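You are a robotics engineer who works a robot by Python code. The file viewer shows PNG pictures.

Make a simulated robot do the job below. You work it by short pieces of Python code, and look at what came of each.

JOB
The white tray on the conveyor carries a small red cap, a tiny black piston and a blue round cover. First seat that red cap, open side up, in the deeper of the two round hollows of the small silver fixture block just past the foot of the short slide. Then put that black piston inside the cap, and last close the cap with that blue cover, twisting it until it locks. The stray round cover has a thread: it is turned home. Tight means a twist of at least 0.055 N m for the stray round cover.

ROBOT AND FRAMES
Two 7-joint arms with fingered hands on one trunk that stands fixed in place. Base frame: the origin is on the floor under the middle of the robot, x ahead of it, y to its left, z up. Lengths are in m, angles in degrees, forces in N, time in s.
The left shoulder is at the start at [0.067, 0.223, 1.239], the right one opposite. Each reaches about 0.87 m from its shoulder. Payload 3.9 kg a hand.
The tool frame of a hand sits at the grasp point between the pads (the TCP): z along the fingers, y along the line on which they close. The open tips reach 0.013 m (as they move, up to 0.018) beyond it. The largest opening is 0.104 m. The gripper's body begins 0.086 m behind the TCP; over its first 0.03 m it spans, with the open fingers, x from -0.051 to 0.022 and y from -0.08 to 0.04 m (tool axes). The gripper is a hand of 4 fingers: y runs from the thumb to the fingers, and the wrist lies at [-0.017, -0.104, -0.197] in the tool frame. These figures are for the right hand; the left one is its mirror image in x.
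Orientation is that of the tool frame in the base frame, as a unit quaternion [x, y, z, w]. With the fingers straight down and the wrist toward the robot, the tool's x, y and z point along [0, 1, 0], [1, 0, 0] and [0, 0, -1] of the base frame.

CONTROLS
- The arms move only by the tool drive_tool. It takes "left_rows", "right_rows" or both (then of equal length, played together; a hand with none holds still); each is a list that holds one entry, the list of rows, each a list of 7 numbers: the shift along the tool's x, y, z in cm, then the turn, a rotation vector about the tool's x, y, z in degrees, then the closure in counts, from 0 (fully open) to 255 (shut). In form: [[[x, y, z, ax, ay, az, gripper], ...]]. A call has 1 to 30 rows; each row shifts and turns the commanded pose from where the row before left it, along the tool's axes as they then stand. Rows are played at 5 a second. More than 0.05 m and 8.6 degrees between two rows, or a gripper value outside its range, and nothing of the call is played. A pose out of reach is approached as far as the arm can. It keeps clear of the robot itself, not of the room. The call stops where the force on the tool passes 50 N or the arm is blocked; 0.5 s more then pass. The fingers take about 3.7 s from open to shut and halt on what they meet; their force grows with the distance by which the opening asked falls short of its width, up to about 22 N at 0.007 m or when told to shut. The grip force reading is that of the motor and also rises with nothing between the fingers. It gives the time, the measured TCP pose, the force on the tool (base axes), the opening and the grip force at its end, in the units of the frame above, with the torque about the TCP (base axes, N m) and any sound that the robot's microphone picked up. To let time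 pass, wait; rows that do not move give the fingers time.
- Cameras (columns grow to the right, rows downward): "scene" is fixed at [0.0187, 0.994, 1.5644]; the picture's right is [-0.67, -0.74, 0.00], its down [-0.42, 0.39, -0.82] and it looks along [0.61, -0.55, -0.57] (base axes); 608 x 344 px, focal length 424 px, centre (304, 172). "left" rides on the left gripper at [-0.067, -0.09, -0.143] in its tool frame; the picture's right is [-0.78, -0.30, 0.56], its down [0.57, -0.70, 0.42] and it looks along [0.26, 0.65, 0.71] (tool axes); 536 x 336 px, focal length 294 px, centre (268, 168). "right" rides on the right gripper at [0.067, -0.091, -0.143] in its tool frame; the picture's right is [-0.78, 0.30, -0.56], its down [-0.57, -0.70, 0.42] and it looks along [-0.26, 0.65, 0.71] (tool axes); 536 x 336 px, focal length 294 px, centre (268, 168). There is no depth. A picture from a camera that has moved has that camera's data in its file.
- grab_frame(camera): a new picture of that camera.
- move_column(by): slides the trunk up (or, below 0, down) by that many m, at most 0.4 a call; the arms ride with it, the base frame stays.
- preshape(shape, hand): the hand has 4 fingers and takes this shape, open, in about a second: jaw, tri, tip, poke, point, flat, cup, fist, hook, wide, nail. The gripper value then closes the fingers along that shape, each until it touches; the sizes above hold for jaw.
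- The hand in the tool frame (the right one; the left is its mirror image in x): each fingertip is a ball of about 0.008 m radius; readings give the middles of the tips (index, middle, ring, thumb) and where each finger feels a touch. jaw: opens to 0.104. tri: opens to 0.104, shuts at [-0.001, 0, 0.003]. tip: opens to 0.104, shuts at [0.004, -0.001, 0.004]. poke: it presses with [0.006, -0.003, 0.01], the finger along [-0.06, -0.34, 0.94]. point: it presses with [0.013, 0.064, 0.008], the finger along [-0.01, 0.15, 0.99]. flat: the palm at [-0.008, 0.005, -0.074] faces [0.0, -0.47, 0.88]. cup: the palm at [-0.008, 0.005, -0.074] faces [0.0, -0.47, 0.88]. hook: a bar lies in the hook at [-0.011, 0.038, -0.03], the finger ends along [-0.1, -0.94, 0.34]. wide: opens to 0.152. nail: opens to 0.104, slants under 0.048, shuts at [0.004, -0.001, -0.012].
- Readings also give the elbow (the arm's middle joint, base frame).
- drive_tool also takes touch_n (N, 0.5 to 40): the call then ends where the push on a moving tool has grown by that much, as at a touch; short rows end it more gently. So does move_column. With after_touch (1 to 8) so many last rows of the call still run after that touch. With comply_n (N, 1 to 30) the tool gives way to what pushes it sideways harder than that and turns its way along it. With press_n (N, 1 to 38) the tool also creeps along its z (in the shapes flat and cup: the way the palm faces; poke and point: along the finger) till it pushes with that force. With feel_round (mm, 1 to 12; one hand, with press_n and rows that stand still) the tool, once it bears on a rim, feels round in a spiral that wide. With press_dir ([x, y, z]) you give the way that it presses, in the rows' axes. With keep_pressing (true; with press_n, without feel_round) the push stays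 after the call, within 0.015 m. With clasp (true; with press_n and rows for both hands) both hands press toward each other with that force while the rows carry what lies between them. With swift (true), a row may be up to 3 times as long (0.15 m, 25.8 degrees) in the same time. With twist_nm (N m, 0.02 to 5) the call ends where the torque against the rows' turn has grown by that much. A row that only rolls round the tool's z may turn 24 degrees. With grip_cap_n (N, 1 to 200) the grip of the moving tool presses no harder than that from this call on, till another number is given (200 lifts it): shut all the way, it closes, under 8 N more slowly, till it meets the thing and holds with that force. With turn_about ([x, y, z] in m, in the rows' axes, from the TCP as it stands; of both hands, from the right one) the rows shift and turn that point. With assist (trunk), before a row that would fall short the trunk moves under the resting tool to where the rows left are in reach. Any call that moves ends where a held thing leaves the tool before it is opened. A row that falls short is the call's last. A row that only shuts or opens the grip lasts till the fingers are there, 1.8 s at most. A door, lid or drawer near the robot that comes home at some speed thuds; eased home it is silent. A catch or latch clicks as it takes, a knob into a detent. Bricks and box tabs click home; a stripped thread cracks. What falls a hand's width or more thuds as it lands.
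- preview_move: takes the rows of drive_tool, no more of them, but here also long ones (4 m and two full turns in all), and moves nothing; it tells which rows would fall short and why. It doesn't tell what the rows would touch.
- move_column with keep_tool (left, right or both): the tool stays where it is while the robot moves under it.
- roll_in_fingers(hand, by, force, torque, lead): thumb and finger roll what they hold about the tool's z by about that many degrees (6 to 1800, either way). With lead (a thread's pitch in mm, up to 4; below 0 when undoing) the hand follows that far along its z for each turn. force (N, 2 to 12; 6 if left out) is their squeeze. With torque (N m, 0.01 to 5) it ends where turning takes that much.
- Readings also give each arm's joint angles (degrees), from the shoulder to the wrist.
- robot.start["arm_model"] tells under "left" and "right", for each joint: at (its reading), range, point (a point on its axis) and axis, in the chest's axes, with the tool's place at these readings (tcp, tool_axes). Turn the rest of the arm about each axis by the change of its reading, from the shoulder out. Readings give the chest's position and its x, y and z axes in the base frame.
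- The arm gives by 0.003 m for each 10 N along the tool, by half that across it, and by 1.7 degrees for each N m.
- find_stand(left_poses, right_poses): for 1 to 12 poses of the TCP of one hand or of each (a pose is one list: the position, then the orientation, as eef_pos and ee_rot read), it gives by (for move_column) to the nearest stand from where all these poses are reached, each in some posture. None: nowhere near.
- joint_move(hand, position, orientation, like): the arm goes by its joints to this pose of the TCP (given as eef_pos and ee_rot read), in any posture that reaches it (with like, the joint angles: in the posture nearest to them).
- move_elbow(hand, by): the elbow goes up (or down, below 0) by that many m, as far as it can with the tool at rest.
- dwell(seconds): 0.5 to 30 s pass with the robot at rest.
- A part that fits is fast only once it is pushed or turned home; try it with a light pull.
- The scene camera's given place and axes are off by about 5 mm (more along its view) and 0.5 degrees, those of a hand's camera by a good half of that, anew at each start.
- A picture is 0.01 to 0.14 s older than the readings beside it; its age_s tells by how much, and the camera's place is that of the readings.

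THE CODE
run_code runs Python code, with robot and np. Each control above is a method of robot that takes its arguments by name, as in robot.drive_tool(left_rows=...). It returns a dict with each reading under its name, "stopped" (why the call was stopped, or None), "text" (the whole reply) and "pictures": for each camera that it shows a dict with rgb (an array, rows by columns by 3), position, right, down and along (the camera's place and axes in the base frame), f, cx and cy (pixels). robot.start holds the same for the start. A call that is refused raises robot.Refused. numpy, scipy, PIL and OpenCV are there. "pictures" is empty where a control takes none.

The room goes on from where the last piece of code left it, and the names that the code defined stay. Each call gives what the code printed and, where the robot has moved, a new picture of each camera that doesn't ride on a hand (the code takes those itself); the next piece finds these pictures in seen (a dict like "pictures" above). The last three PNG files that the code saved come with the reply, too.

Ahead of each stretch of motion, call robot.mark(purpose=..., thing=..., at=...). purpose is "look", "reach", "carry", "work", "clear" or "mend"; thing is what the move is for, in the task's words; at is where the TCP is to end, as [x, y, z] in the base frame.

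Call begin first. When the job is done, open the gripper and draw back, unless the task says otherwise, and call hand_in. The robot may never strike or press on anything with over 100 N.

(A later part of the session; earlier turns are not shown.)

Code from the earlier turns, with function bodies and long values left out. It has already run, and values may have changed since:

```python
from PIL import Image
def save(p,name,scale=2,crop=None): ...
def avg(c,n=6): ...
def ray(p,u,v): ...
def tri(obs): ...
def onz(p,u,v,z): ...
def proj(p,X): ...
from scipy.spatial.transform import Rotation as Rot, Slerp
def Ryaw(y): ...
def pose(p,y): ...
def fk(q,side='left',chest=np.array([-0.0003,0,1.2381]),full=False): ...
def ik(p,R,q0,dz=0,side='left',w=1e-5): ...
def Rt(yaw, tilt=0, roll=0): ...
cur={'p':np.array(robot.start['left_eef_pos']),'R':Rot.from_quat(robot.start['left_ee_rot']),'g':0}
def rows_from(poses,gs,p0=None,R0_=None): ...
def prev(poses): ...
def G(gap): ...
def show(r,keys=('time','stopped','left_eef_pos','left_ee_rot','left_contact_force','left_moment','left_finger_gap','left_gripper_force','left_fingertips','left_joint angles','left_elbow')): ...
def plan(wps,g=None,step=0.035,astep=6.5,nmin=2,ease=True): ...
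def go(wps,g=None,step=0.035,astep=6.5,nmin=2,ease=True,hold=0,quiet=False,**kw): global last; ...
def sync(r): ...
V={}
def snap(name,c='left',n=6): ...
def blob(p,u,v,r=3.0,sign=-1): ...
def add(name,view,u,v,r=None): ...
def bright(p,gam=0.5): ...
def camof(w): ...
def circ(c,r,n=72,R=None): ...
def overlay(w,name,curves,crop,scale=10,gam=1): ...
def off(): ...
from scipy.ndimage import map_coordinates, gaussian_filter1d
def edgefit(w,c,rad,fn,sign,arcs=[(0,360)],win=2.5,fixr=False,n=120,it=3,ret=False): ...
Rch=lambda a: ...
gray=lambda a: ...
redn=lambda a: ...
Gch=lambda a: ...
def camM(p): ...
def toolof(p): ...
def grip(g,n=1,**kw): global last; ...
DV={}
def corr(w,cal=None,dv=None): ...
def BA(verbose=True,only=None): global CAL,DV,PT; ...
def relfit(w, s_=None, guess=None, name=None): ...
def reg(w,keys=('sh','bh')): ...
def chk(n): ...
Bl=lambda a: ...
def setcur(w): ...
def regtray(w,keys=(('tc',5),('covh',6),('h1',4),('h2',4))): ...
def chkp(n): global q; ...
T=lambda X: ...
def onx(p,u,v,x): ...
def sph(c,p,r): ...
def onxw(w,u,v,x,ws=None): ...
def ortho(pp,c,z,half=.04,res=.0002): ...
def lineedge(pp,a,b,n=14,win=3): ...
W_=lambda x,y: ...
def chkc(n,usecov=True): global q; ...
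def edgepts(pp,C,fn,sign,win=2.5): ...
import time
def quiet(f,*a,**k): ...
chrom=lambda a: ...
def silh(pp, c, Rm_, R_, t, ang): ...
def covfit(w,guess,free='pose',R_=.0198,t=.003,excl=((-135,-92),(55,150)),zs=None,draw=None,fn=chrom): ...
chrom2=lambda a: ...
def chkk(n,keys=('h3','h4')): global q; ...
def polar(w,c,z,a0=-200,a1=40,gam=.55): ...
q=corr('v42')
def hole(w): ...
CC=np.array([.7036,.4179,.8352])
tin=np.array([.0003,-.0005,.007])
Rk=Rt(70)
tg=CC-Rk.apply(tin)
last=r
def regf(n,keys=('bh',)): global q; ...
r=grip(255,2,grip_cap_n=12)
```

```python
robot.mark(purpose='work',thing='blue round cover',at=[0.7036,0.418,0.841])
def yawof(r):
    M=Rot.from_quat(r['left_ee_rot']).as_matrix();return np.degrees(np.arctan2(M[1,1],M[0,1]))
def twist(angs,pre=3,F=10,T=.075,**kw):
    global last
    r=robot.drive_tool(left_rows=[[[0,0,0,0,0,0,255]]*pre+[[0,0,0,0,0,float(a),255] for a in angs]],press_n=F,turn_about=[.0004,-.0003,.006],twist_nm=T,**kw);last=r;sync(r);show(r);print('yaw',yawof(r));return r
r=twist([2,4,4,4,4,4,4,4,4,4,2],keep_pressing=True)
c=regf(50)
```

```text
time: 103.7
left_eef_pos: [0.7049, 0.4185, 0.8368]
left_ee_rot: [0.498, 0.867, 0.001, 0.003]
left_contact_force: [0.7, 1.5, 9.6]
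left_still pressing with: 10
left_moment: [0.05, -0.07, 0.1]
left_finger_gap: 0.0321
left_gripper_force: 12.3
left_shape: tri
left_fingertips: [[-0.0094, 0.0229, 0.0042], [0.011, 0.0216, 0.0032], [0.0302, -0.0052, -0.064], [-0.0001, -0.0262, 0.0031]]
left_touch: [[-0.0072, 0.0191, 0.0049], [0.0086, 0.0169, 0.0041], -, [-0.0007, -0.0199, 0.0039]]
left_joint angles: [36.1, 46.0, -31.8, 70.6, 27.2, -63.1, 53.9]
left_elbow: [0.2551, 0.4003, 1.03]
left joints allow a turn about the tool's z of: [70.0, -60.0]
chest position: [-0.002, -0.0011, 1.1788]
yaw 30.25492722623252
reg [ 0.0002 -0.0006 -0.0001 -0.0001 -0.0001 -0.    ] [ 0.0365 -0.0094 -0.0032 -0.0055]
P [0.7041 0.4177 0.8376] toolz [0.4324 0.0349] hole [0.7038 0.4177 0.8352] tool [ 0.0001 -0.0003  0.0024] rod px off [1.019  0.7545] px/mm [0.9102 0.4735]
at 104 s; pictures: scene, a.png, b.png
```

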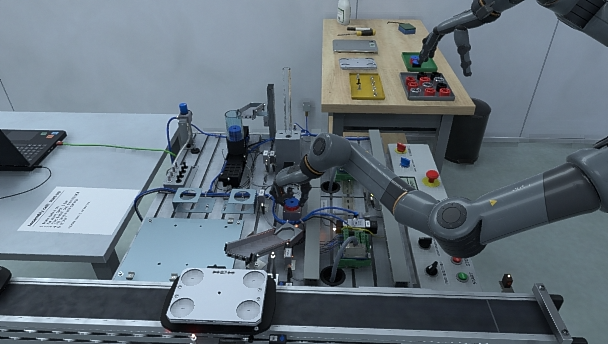

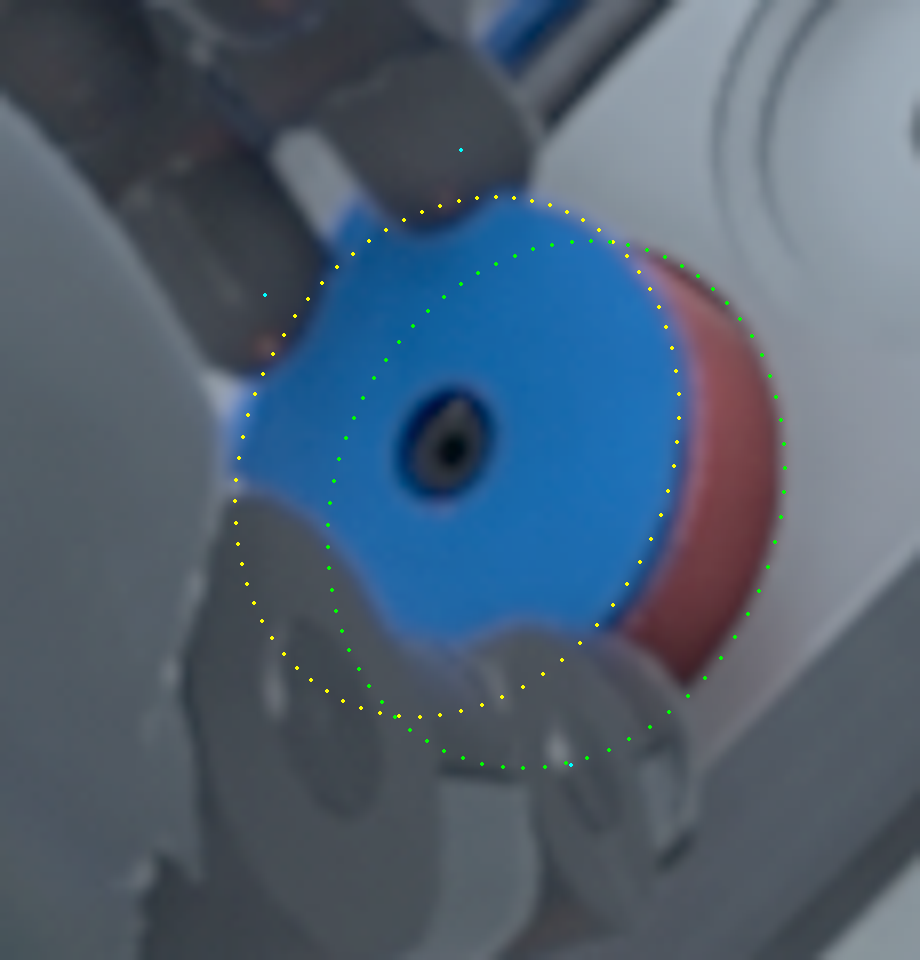

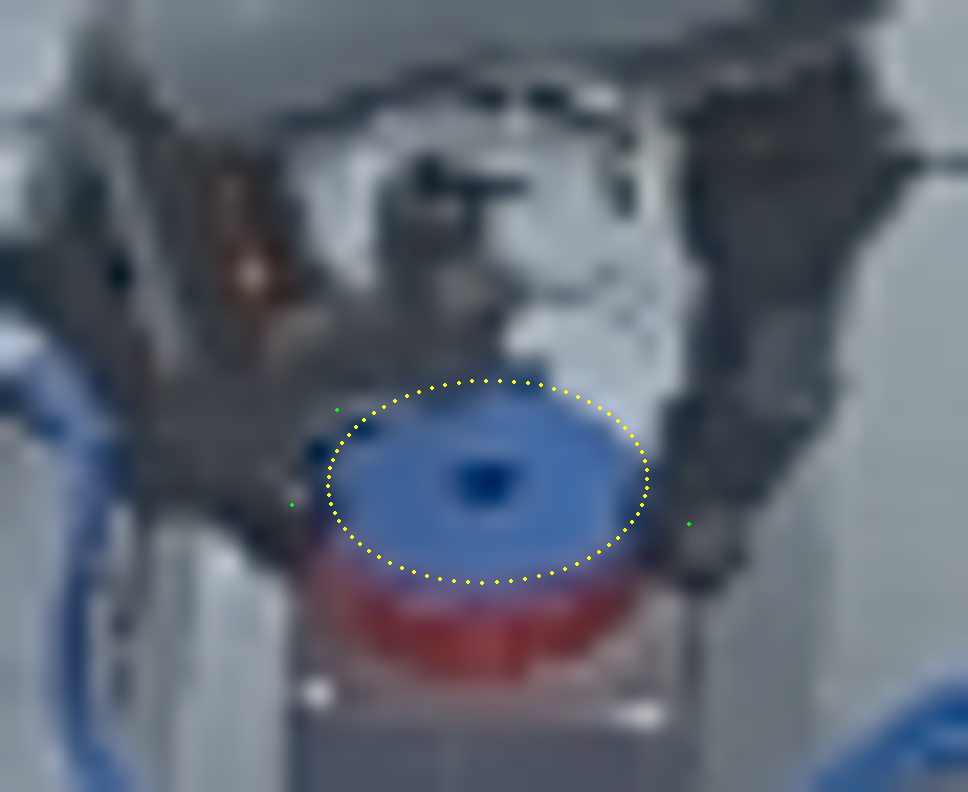

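```python
def sideprof(w,c=None):
    pp=corr(w)
    if c is None: c,_,_=quiet(edgefit,w,CC,.0043,lambda a:a[...,2],1,win=3.5)
    d=pp['position']-c;az=np.arctan2(d[1],d[0]);A,Z=np.meshgrid(az+np.radians(np.arange(-50,60,.5)),np.arange(.004,-.012,-.00005))
    X=np.c_[c[0]+.0198*np.cos(A).ravel(),c[1]+.0198*np.sin(A).ravel(),c[2]+Z.ravel()];uv=proj(pp,X)
    im=np.stack([map_coordinates(pp['rgb'][...,k].astype(float),[uv[:,1]-.5,uv[:,0]-.5],order=3) for k in range(3)],-1).reshape(*A.shape,3)
    pr=im[:,90:150].mean(1);z=Z[:,0]*1000
    e=pr[:,0]-pr[:,2];i=np.where((e[:-1]<0)&(e[1:]>=0))[0]
    g=np.gradient(gaussian_filter1d(pr[:,0],4));gb=np.gradient(gaussian_filter1d(pr[:,2],4))
    print(w,'R=B at',z[i].round(2),'R rise',z[g.argmax()].round(2),'R peak',z[pr[:,0].argmax()].round(2),'B fall',z[gb.argmin()].round(2))
    return np.clip(255*(np.clip(im,0,255)/255)**.6,0,255).astype(np.uint8)
Image.fromarray(np.hstack([sideprof(w) for w in ['v44','v45','v46','v47','v48','v49','v50']])).save('a.png')
def rodrel(ws):
    hs=[];rs=[]
    for w in ws:
        c,_,uv=quiet(edgefit,w,CC,.0043,lambda a:a[...,2],1,win=3.5);hs.append((corr(w),*uv));rs.append((corr(w),*blob(V[w],uv[0]+1,uv[1]+.5,2.8)))
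    a=tri(hs)[0];b=tri(rs)[0];print(a,b-a)
rodrel(['v46','v47','v48'])
print(last['text'])
```

```text
v44 R=B at [-5.15] R rise -9.15 R peak -10.45 B fall -2.55
v45 R=B at [-2.9] R rise -2.35 R peak -4.1 B fall -0.8
v46 R=B at [-2.45] R rise -2.05 R peak -3.8 B fall -0.3
v47 R=B at [-2.4] R rise -1.85 R peak -3.9 B fall -0.1
v48 R=B at [-2.7] R rise -2.15 R peak -4.15 B fall -0.5
v49 R=B at [-2.75] R rise -2.2 R peak -4.3 B fall -0.5
v50 R=B at [-2.7] R rise -1.95 R peak -3.8 B fall -0.15
[0.7033 0.4182 0.8347] [-0.0002 -0.0007 -0.0003]
time: 103.7
left_eef_pos: [0.7049, 0.4185, 0.8368]
left_ee_rot: [0.498, 0.867, 0.001, 0.003]
left_contact_force: [0.7, 1.5, 9.6]
left_still pressing with: 10
left_moment: [0.05, -0.07, 0.1]
left_finger_gap: 0.0321
left_gripper_force: 12.3
left_shape: tri
left_fingertips: [[-0.0094, 0.0229, 0.0042], [0.011, 0.0216, 0.0032], [0.0302, -0.0052, -0.064], [-0.0001, -0.0262, 0.0031]]
left_touch: [[-0.0072, 0.0191, 0.0049], [0.0086, 0.0169, 0.0041], -, [-0.0007, -0.0199, 0.0039]]
left_joint angles: [36.1, 46.0, -31.8, 70.6, 27.2, -63.1, 53.9]
left_elbow: [0.2551, 0.4003, 1.03]
right_eef_pos: [0.5092, 0.0966, 1.1909]
right_ee_rot: [0.707, 0.707, 0.002, 0.001]
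right_contact_force: [-0.3, -0.6, 0.7]
right_moment: [0.01, 0.02, -0.01]
right_finger_gap: 0.1036
right_gripper_force: 0.0
right_shape: jaw
right_fingertips: [[0.0131, 0.0592, 0.0033], [-0.0109, 0.0601, 0.0037], [-0.0357, 0.0599, 0.0002], [-0.001, -0.0605, 0.0011]]
right_joint angles: [102.3, 33.0, -55.6, 85.3, -111.5, 100.4, -111.3]
right_elbow: [0.3633, -0.2461, 1.2937]
left joints allow a turn about the tool's z of: [70.0, -60.0]
trunk travel left (down, up): [-0.631, 0.309]
chest position: [-0.002, -0.0011, 1.1788]
chest axes: [[1.0, 0.0001, 0.0013], [-0.0001, 1.0, 0.0005], [-0.0013, -0.0005, 1.0]]
at 104 s; pictures: a.png
```

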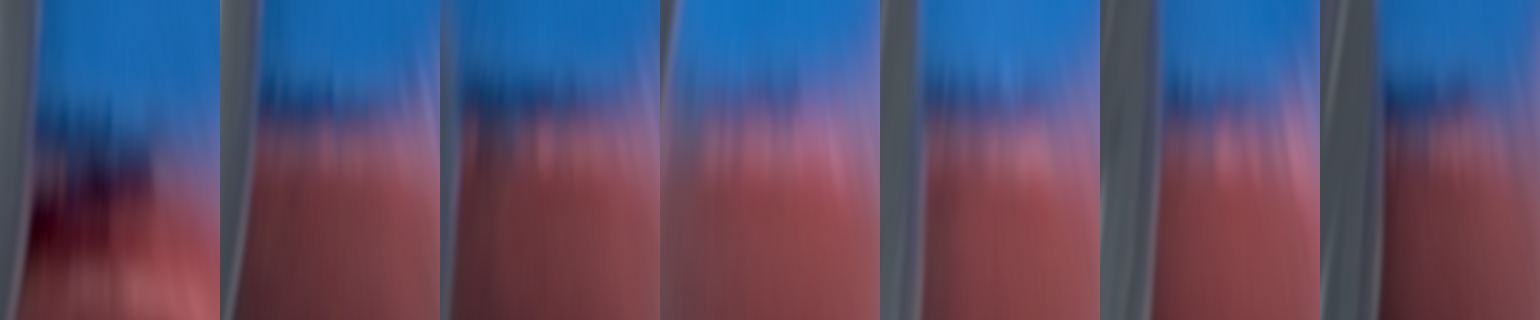

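```python
def torq(n=4):
    global last
    ms=[]
    for i in range(n):
        r=robot.dwell(seconds=0.5);last=r;ms.append(r['left_moment']);print(r['time'],r['left_moment'],r.get('left_mean force'),r['left_eef_pos'],r.get('left_touch'),[l for l in r['text'].split('\n') if 'sound' in l or 'heard' in l])
    print(np.mean(ms,0))
torq(3)
```

```text
104.2 [0.02, -0.06, 0.09] [0.11, 1.54, 9.64] [0.705, 0.4185, 0.8368] [[-0.0061, 0.0177, 0.0053], [0.0093, 0.0168, 0.0039], None, [-0.0007, -0.0198, 0.003]] []
104.7 [0.04, -0.04, 0.11] [0.05, 0.75, 9.95] [0.705, 0.4185, 0.8368] [[-0.0062, 0.018, 0.0048], [0.0096, 0.0169, 0.004], None, [-0.0013, -0.0201, 0.0031]] []
105.2 [0.01, -0.05, 0.06] [-0.55, 1.51, 9.86] [0.705, 0.4185, 0.8368] [[-0.0067, 0.0176, 0.0046], [0.0098, 0.0175, 0.0037], None, [-0.001, -0.0197, 0.0028]] []
[ 0.0233 -0.05    0.0867]
at 105 s; pictures: scene
```

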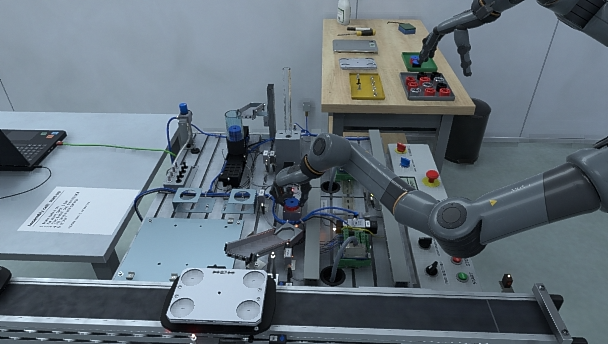

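```python
a=robot.grab_frame(camera='left')['pictures']['left']['rgb'].astype(float);b=robot.grab_frame(camera='left')['pictures']['left']['rgb'].astype(float);print('frame diff',np.abs(a-b).mean())
from scipy.ndimage import gaussian_filter
def toptex(w,c=None,ch=None):
    pp=corr(w)
    if c is None: c,_,_=quiet(edgefit,w,CC,.0043,lambda a:a[...,2],1,win=3.5)
    g=np.arange(-.022,.022,.0001);A,B=np.meshgrid(g,g);X=np.c_[c[0]-B.ravel(),c[1]-A.ravel(),np.full(A.size,c[2])];uv=proj(pp,X)
    im=pp['rgb'].astype(float)@[.3,.5,.2];im=gaussian_filter(im,.7)-gaussian_filter(im,2.5)
    return np.clip(128+90*map_coordinates(im,[uv[:,1]-.5,uv[:,0]-.5],order=3).reshape(A.shape),0,255).astype(np.uint8)
def walltex(w):
    pp=corr(w);c,_,_=quiet(edgefit,w,CC,.0043,lambda a:a[...,2],1,win=3.5)
    A,Z=np.meshgrid(np.radians(np.arange(-180,0,.2)),np.arange(.834,.818,-.0001));X=np.c_[c[0]+.02*np.cos(A).ravel(),c[1]+.02*np.sin(A).ravel(),Z.ravel()];uv=proj(pp,X)
    im=map_coordinates(pp['rgb'].astype(float)@[.4,.4,.2],[uv[:,1]-.5,uv[:,0]-.5],order=3).reshape(A.shape);im=im-gaussian_filter(im,[0,25])
    return np.clip(128+50*im,0,255).astype(np.uint8)
t0=time.time();old=V['v50'];p=snap('v50b',n=24);DV['v50b']=DV['v50'];print(time.time()-t0,p['position'],old['position'])
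Image.fromarray(np.hstack([toptex(w) for w in ['v46','v48','v50b']])).save('a.png')
Image.fromarray(np.vstack([walltex(w) for w in ['v45','v46','v48','v49','v50b']])).save('b.png')
```

```text
frame diff 1.259580075811419
6.760586738586426 [0.6584 0.315  0.9796] [0.6584 0.3151 0.9797]
at 105 s; pictures: a.png, b.png
```

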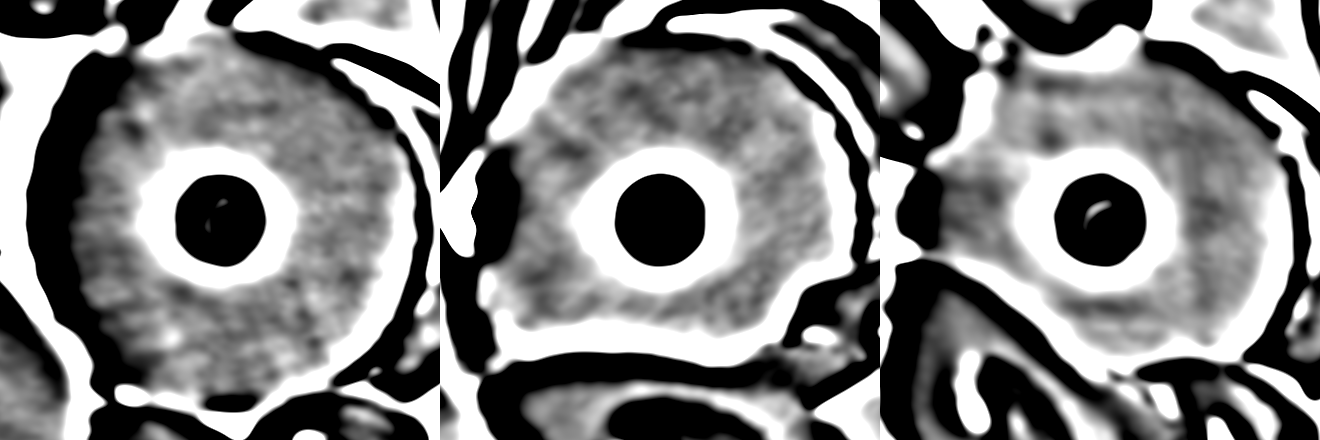

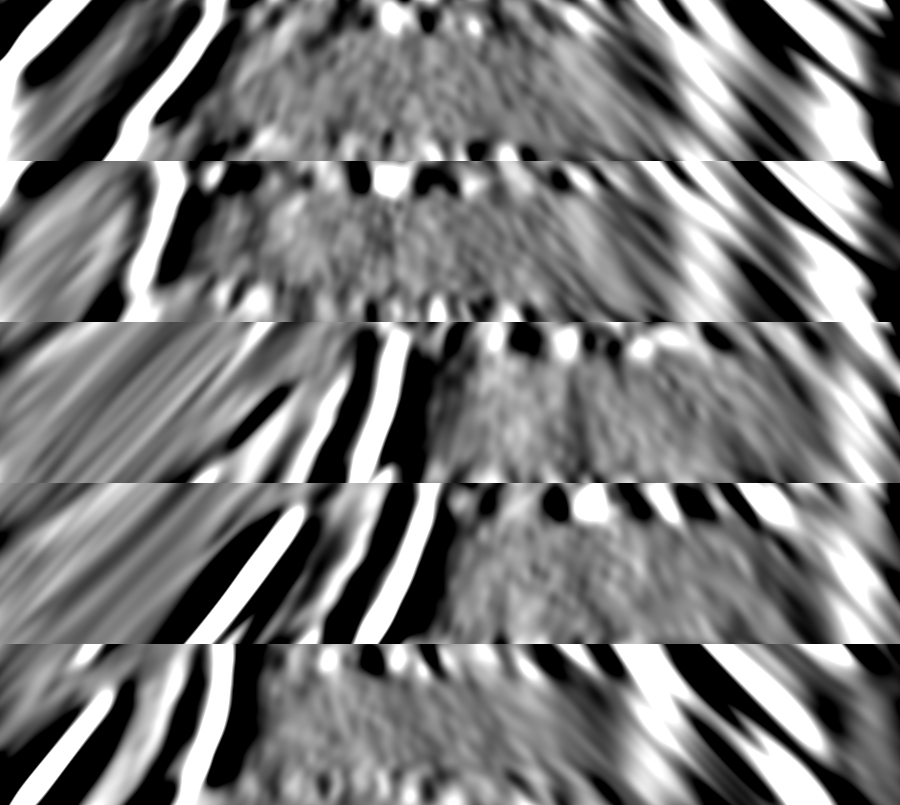

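```python
robot.mark(purpose='reach',thing='blue round cover',at=[0.7040,0.4179,0.843])
setcur('v50');Rk=cur['R']
r=robot.drive_tool(left_rows=[[[0,0,-.3,0,0,0,G(.04)],[0,0,-.1,0,0,0,G(.04)],[0,0,0,0,0,0,G(.04)],[0,0,-.2,0,0,0,G(.04)],[0,0,-.2,0,0,0,G(.04)]]]);last=r;show(r);cur['g']=G(.04)
c=regf(51);sideprof('v51');
```

```text
time: 106.7
left_eef_pos: [0.7029, 0.4179, 0.8366]
left_ee_rot: [0.499, 0.867, -0.002, 0.0]
left_contact_force: [0.1, -0.3, -0.1]
left_moment: [0.0, 0.02, 0.01]
left_finger_gap: 0.0395
left_gripper_force: 0.1
left_shape: tri
left_fingertips: [[-0.0088, 0.0279, 0.0044], [0.0115, 0.0274, 0.0036], [0.0306, -0.0072, -0.0568], [-0.0001, -0.0295, 0.0029]]
left_joint angles: [35.9, 46.3, -31.5, 71.3, 27.8, -63.8, 53.6]
left_elbow: [0.2564, 0.4007, 1.0321]
left joints allow a turn about the tool's z of: [70.0, -60.0]
chest position: [0.0011, 0.0007, 1.1775]
reg [ 0.0004 -0.0002  0.001  -0.0002 -0.0002 -0.0016] [-0.129  -0.0396  0.1194 -0.0081]
P [0.7032 0.4178 0.8378] toolz [-0.0328 -0.3838] hole [0.7032 0.4171 0.8352] tool [-0.0006 -0.0003  0.0026] rod px off [0.8038 0.8508] px/mm [0.8975 0.4624]
v51 R=B at [-3.05] R rise -1.85 R peak -6.15 B fall 0.0
at 107 s; pictures: scene, a.png, b.png
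```

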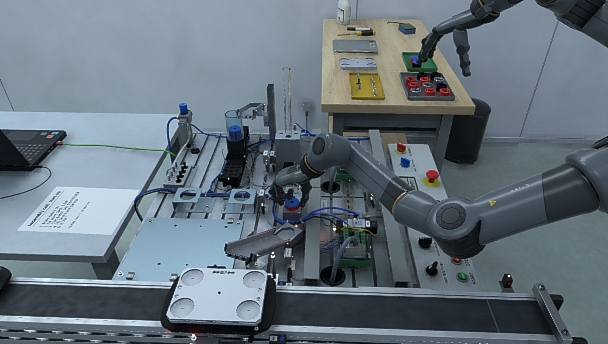

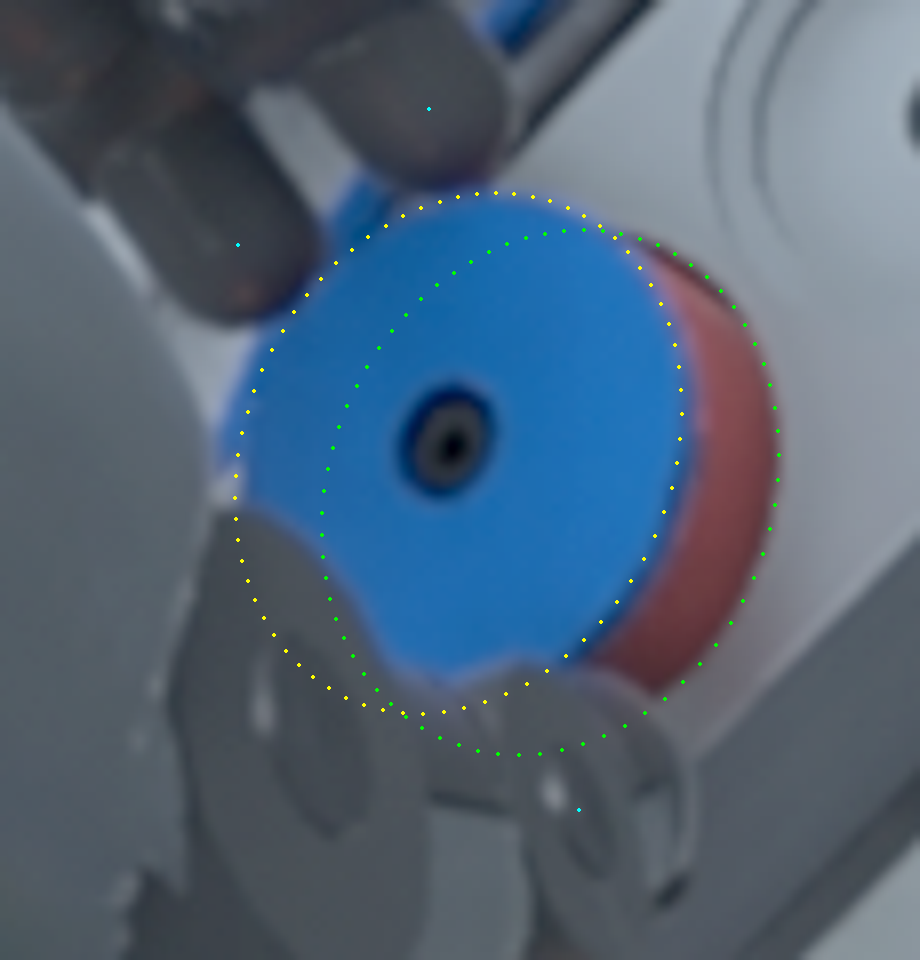

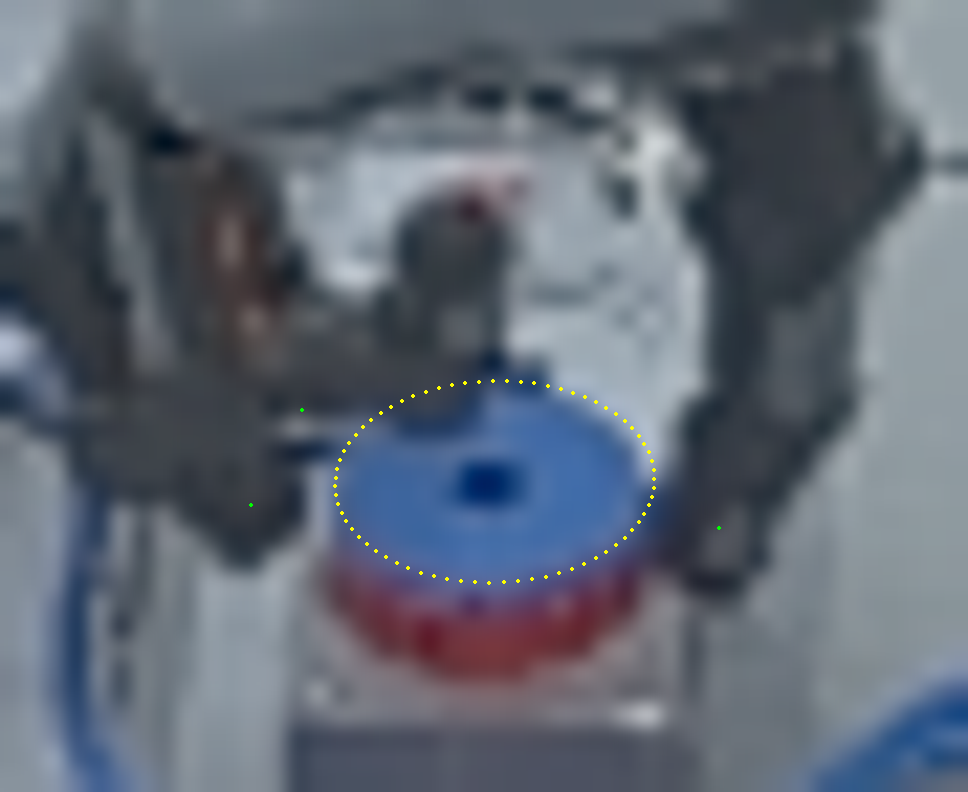

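```python
import inspect
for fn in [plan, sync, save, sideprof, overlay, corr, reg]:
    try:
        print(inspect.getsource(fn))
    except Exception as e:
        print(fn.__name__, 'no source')
show(last)
c=regf(51)
save(V['v51'],'c.png',2)
```

```text
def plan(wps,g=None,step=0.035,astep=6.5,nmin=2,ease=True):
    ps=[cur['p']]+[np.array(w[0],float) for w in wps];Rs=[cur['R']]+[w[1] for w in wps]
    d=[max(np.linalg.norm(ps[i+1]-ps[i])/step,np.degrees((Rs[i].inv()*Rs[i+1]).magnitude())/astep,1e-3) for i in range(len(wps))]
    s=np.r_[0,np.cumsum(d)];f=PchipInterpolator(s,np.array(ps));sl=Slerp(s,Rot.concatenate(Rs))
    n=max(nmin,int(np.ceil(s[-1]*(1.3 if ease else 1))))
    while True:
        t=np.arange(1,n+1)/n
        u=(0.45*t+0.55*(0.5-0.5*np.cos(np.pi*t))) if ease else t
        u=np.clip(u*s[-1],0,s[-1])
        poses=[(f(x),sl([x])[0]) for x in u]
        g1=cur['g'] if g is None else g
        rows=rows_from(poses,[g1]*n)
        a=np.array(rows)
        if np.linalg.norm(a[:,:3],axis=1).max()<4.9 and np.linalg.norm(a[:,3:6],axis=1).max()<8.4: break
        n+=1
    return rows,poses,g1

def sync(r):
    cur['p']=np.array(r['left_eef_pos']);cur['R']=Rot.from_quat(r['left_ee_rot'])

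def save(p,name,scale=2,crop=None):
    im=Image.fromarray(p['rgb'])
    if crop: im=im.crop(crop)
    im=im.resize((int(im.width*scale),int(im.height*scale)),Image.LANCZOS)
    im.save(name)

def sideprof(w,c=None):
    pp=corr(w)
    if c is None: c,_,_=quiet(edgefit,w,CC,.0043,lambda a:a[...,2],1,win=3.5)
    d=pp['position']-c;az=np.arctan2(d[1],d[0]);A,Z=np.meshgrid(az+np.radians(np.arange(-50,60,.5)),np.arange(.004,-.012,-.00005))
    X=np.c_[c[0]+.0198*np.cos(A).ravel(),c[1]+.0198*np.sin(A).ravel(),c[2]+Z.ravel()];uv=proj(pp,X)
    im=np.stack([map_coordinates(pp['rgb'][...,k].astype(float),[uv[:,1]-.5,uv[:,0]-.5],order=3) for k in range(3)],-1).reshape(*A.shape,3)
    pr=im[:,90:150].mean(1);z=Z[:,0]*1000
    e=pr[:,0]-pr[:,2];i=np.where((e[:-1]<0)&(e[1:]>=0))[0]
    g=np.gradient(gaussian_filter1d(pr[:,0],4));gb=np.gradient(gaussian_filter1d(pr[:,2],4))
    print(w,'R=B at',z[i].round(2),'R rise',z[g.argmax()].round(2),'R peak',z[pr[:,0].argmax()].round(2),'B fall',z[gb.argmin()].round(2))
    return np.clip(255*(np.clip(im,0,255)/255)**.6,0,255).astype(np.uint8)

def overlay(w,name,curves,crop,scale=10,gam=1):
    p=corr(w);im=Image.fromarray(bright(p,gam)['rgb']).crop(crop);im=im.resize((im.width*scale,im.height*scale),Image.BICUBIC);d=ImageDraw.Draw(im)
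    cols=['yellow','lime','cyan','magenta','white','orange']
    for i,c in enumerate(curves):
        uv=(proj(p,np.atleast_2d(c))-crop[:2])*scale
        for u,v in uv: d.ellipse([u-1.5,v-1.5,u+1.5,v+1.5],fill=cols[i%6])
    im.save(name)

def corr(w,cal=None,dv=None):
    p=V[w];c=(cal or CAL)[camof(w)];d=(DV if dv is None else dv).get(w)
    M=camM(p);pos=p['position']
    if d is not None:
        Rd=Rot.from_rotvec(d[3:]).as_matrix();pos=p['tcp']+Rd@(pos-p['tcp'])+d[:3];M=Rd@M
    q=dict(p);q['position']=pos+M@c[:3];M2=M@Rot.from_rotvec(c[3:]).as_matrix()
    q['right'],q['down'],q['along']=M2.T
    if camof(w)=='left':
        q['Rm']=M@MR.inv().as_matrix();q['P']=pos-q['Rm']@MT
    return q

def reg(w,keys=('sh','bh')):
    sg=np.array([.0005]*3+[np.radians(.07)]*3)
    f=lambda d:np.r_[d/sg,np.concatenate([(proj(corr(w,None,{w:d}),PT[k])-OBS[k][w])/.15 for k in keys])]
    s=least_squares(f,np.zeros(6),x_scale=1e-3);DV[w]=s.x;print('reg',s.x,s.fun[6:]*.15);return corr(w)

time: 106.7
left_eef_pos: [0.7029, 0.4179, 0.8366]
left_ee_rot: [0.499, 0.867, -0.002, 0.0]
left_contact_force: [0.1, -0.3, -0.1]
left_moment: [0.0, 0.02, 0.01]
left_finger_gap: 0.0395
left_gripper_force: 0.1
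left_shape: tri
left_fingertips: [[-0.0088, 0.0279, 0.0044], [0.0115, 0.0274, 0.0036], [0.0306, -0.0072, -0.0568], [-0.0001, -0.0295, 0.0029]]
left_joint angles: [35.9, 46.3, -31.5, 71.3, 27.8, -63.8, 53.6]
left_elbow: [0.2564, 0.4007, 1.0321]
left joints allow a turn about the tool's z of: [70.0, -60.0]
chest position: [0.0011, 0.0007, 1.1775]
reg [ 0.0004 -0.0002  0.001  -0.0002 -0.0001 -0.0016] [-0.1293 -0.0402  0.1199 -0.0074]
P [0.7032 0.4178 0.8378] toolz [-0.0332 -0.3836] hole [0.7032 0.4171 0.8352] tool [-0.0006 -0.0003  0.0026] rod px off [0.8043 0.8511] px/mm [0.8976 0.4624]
at 107 s; pictures: a.png, b.png, c.png
```

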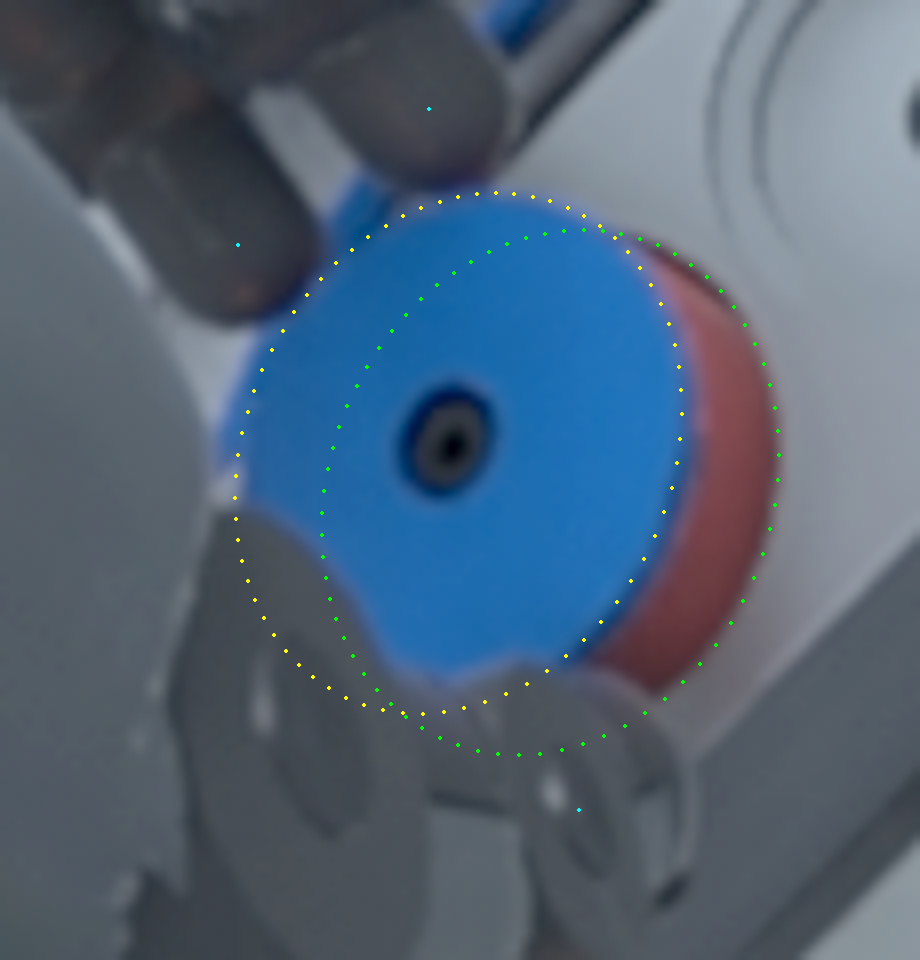

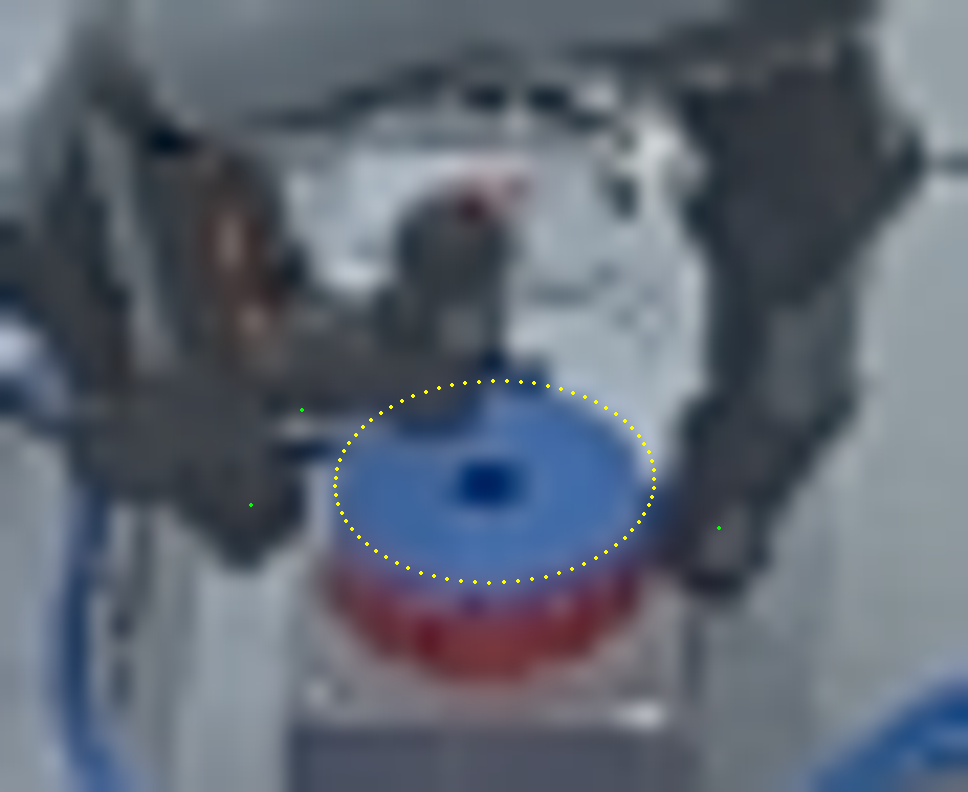

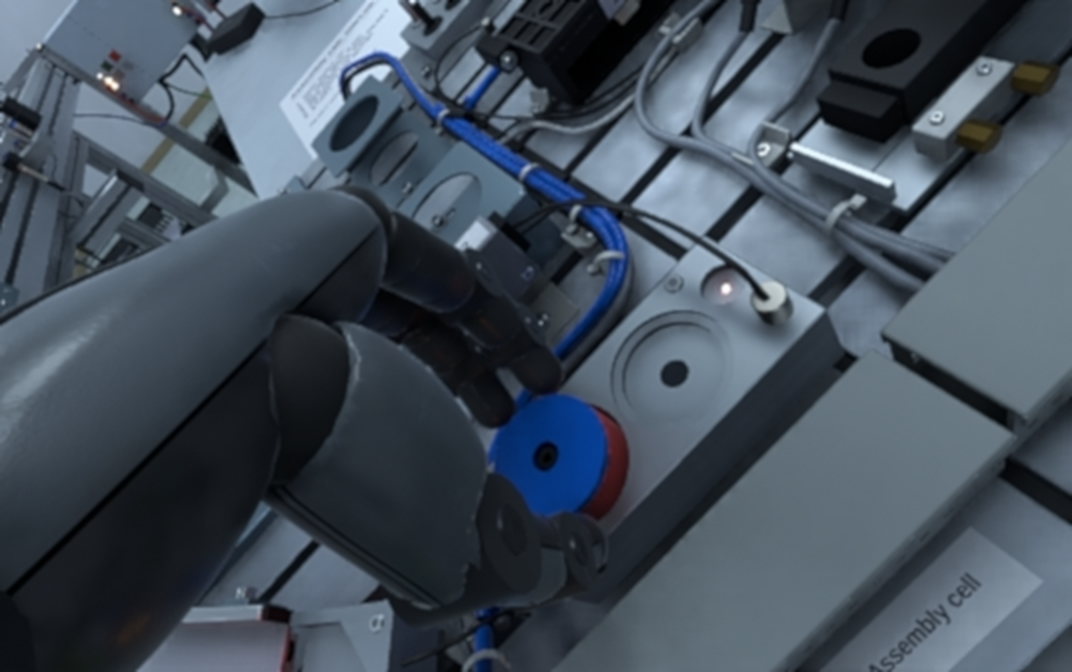

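```python
setcur('v51')
tgt=np.array([0.7033,0.4173,0.8432])-Rt(30).apply([0.0004,-0.0003,0])
print(tgt)
robot.mark(purpose='reach',thing='blue round cover',at=[float(x) for x in tgt])
r=go([(tgt,Rt(30))],nmin=3,hold=1)
c=regf(52)
```

```text
[0.7038 0.4171 0.8432]
4 rows
time: 107.7
left_eef_pos: [0.7041, 0.4186, 0.8441]
left_ee_rot: [0.498, 0.867, 0.003, 0.001]
left_contact_force: [0.2, -0.2, 0.7]
left_moment: [0.01, 0.02, 0.0]
left_finger_gap: 0.0398
left_gripper_force: 0.0
left_shape: tri
left_fingertips: [[-0.0088, 0.0279, 0.0044], [0.0106, 0.028, 0.0032], [0.0302, -0.0073, -0.0545], [-0.0001, -0.0295, 0.0029]]
left_joint angles: [36.0, 46.5, -31.3, 72.0, 27.4, -64.4, 53.9]
left_elbow: [0.2549, 0.4025, 1.0314]
left joints allow a turn about the tool's z of: [70.0, -60.0]
chest position: [0.0011, 0.0006, 1.1775]
reg [ 0.0001 -0.0001 -0.0002  0.     -0.      0.0003] [ 0.0313 -0.0065 -0.0223  0.0026]
P [0.7041 0.4169 0.8443] toolz [0.2427 0.1   ] hole [0.7033 0.4174 0.8352] tool [ 0.0008 -0.0005  0.0091] rod px off [0.9694 0.808 ] px/mm [0.8675 0.4404]
at 108 s; pictures: scene, a.png, b.png
```

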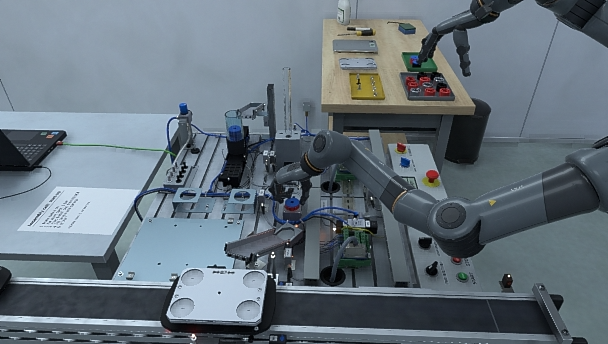

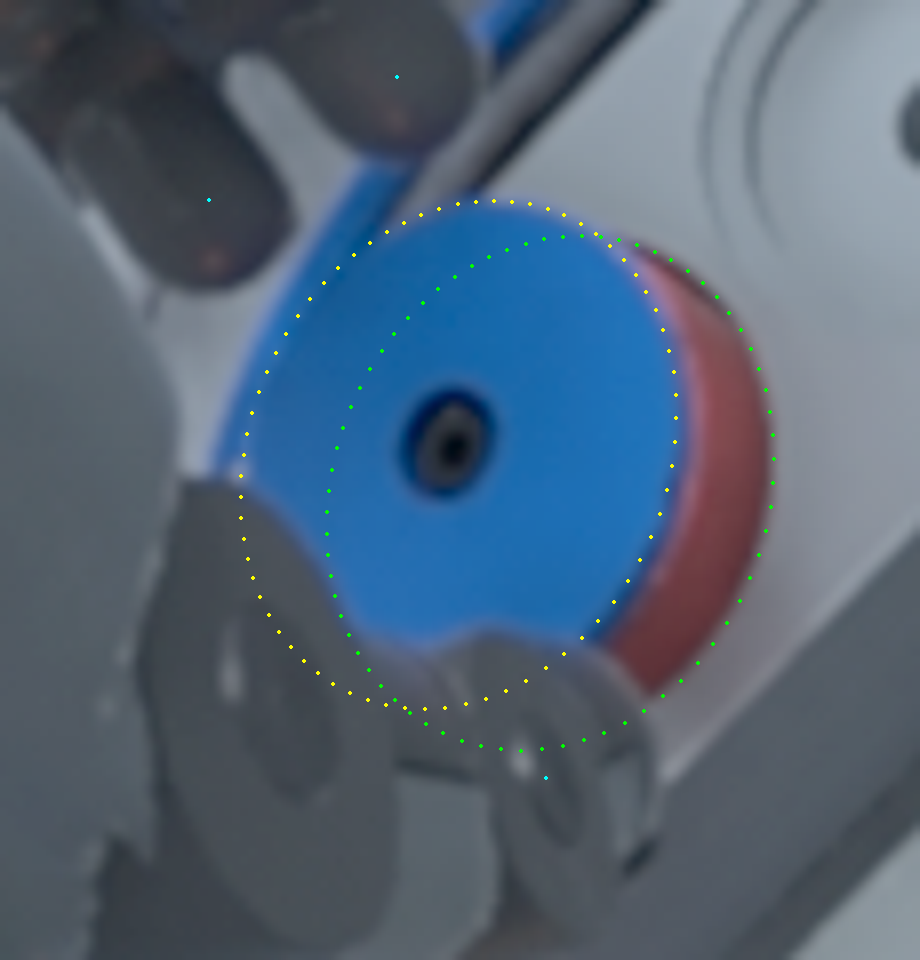

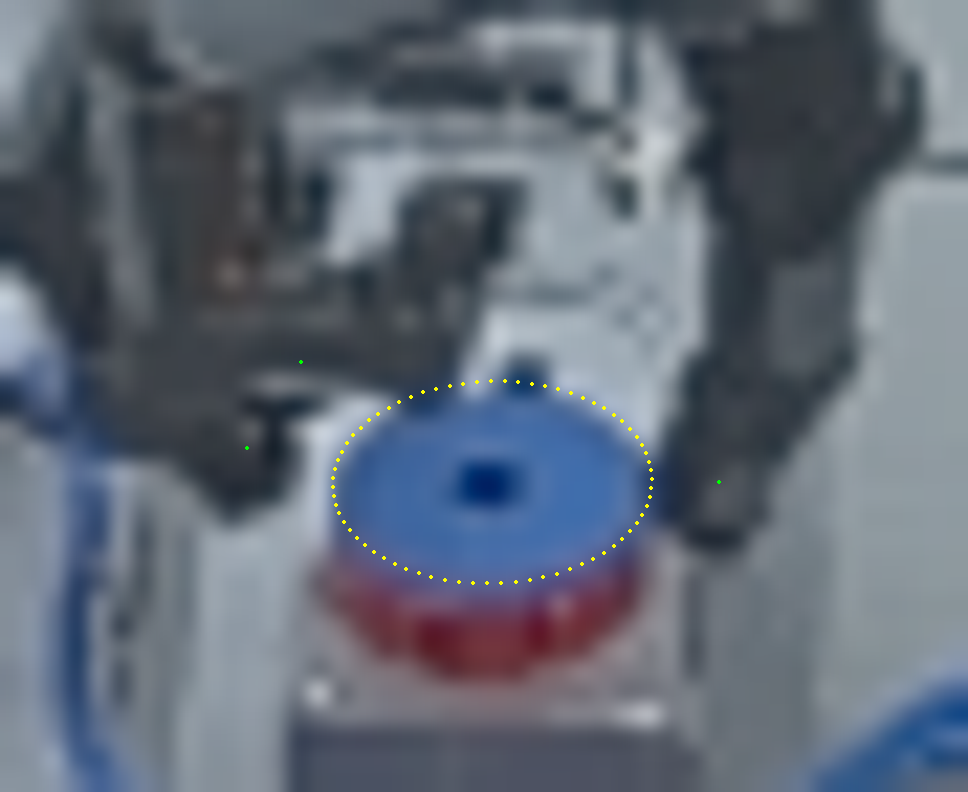

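```python
robot.mark(purpose='reach',thing='blue round cover',at=[0.7038,0.4171,0.8432])
r=robot.drive_tool(left_rows=[[[0,0,0.11,0,0,0,255]]+[[0,0,0,0,0,0,255]]*3],grip_cap_n=12);last=r;cur['g']=255;show(r)
c=regf(53)
```

```text
time: 108.9
left_eef_pos: [0.7038, 0.4173, 0.8439]
left_ee_rot: [0.499, 0.867, 0.003, 0.001]
left_contact_force: [1.4, 0.4, 3.0]
left_mean force: [0.12, -0.05, 1.71]
left_moment: [0.02, 0.0, 0.0]
left_finger_gap: 0.027
left_gripper_force: 6.5
left_shape: tri
left_fingertips: [[-0.0074, 0.019, 0.0039], [0.0113, 0.0203, 0.003], [0.0306, -0.0069, -0.0572], [-0.0004, -0.0185, 0.0018]]
left_touch: [[-0.0082, 0.0173, 0.0111], [0.0073, 0.0181, 0.0115], -, [-0.0001, -0.0186, 0.0102]]
left_joint angles: [36.1, 46.5, -31.3, 71.9, 27.4, -64.4, 53.8]
left_elbow: [0.2539, 0.4048, 1.0341]
left joints allow a turn about the tool's z of: [70.0, -60.0]
chest position: [-0.0013, -0.0005, 1.1788]
reg [ 0.0007 -0.0007  0.0003 -0.0001 -0.     -0.0007] [-0.0166 -0.0601  0.0504  0.011 ]
P [0.7037 0.4169 0.8452] toolz [0.3922 0.0694] hole [0.7032 0.4169 0.8352] tool [ 0.0003 -0.0004  0.01  ] rod px off [0.5812 0.5319] px/mm [0.8585 0.4435]
at 109 s; pictures: scene, a.png, b.png
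```

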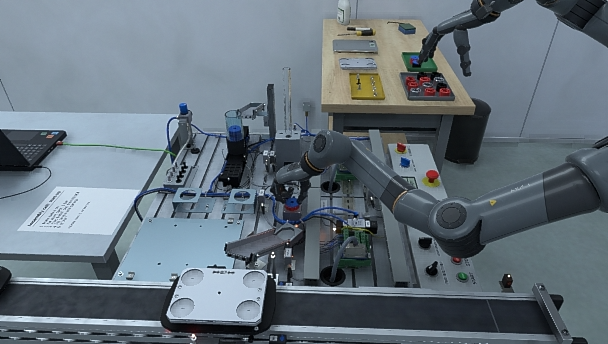

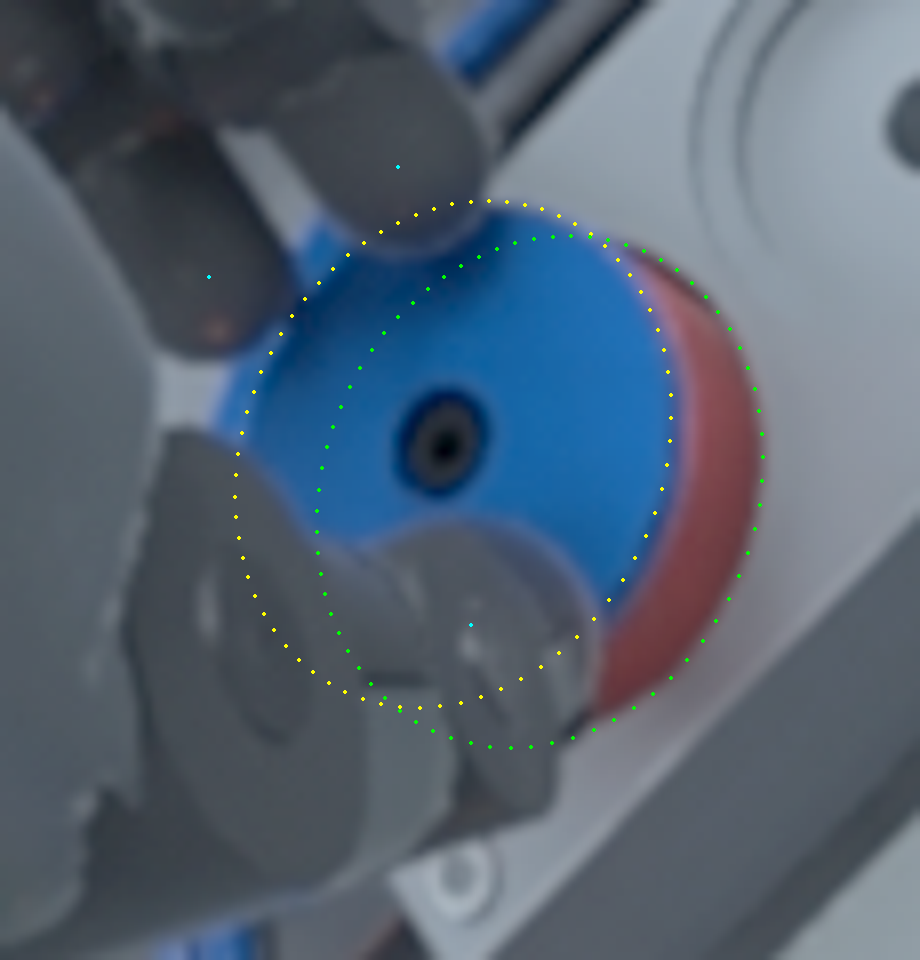

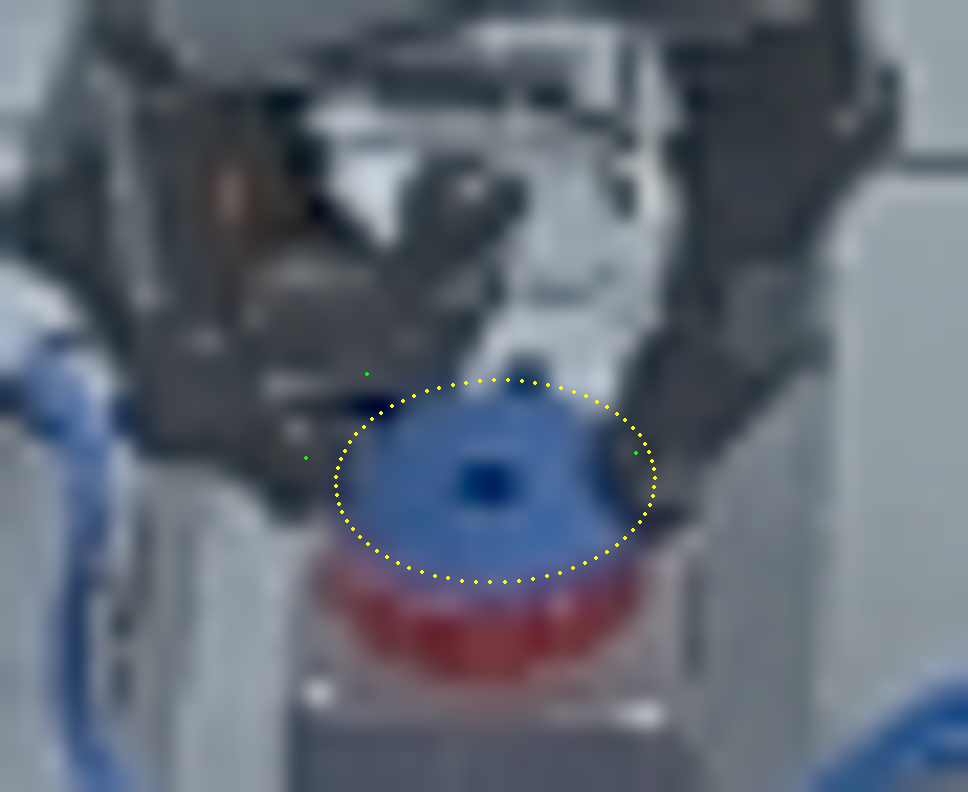

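```python
robot.mark(purpose='work',thing='blue round cover',at=[0.7037,0.4170,0.8440])
r=twist([2]*15,pre=6,F=10,T=.075,keep_pressing=True)
c=regf(54)
```

```text
time: 113.4
left_eef_pos: [0.7061, 0.4195, 0.8432]
left_ee_rot: [0.589, 0.808, 0.005, 0.003]
left_contact_force: [2.6, 0.0, 2.6]
left_moment: [-0.02, -0.07, 0.0]
left_finger_gap: 0.0244
left_gripper_force: 12.1
left_shape: tri
left_fingertips: [[-0.0079, 0.0171, 0.0029], [0.0106, 0.0194, 0.0042], [0.0308, -0.0046, -0.063], [-0.0004, -0.0185, 0.0018]]
left_touch: [[-0.0055, 0.0169, 0.0112], [0.0074, 0.0172, 0.012], -, [0.0, -0.0213, 0.0106]]
left_joint angles: [35.1, 49.0, -30.7, 72.8, 35.1, -58.1, 39.9]
left_elbow: [0.2493, 0.4117, 1.0397]
left joints allow a turn about the tool's z of: [60.0, -70.0]
chest position: [-0.0006, 0.0005, 1.1787]
stopped in row 13 (left hand): the torque grew by the amount asked; the commanded pose is now the measured one
yaw 17.818518680695536
reg [ 0.0011  0.0005  0.0005  0.     -0.0002  0.0007] [-0.0153 -0.0764 -0.0342  0.0188]
P [0.7054 0.4173 0.8454] toolz [0.5689 0.2956] hole [0.7046 0.4175 0.8352] tool [ 0.0004 -0.0008  0.0102] rod px off [0.625  0.5368] px/mm [0.8656 0.4434]
at 113 s; pictures: scene, a.png, b.png
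```

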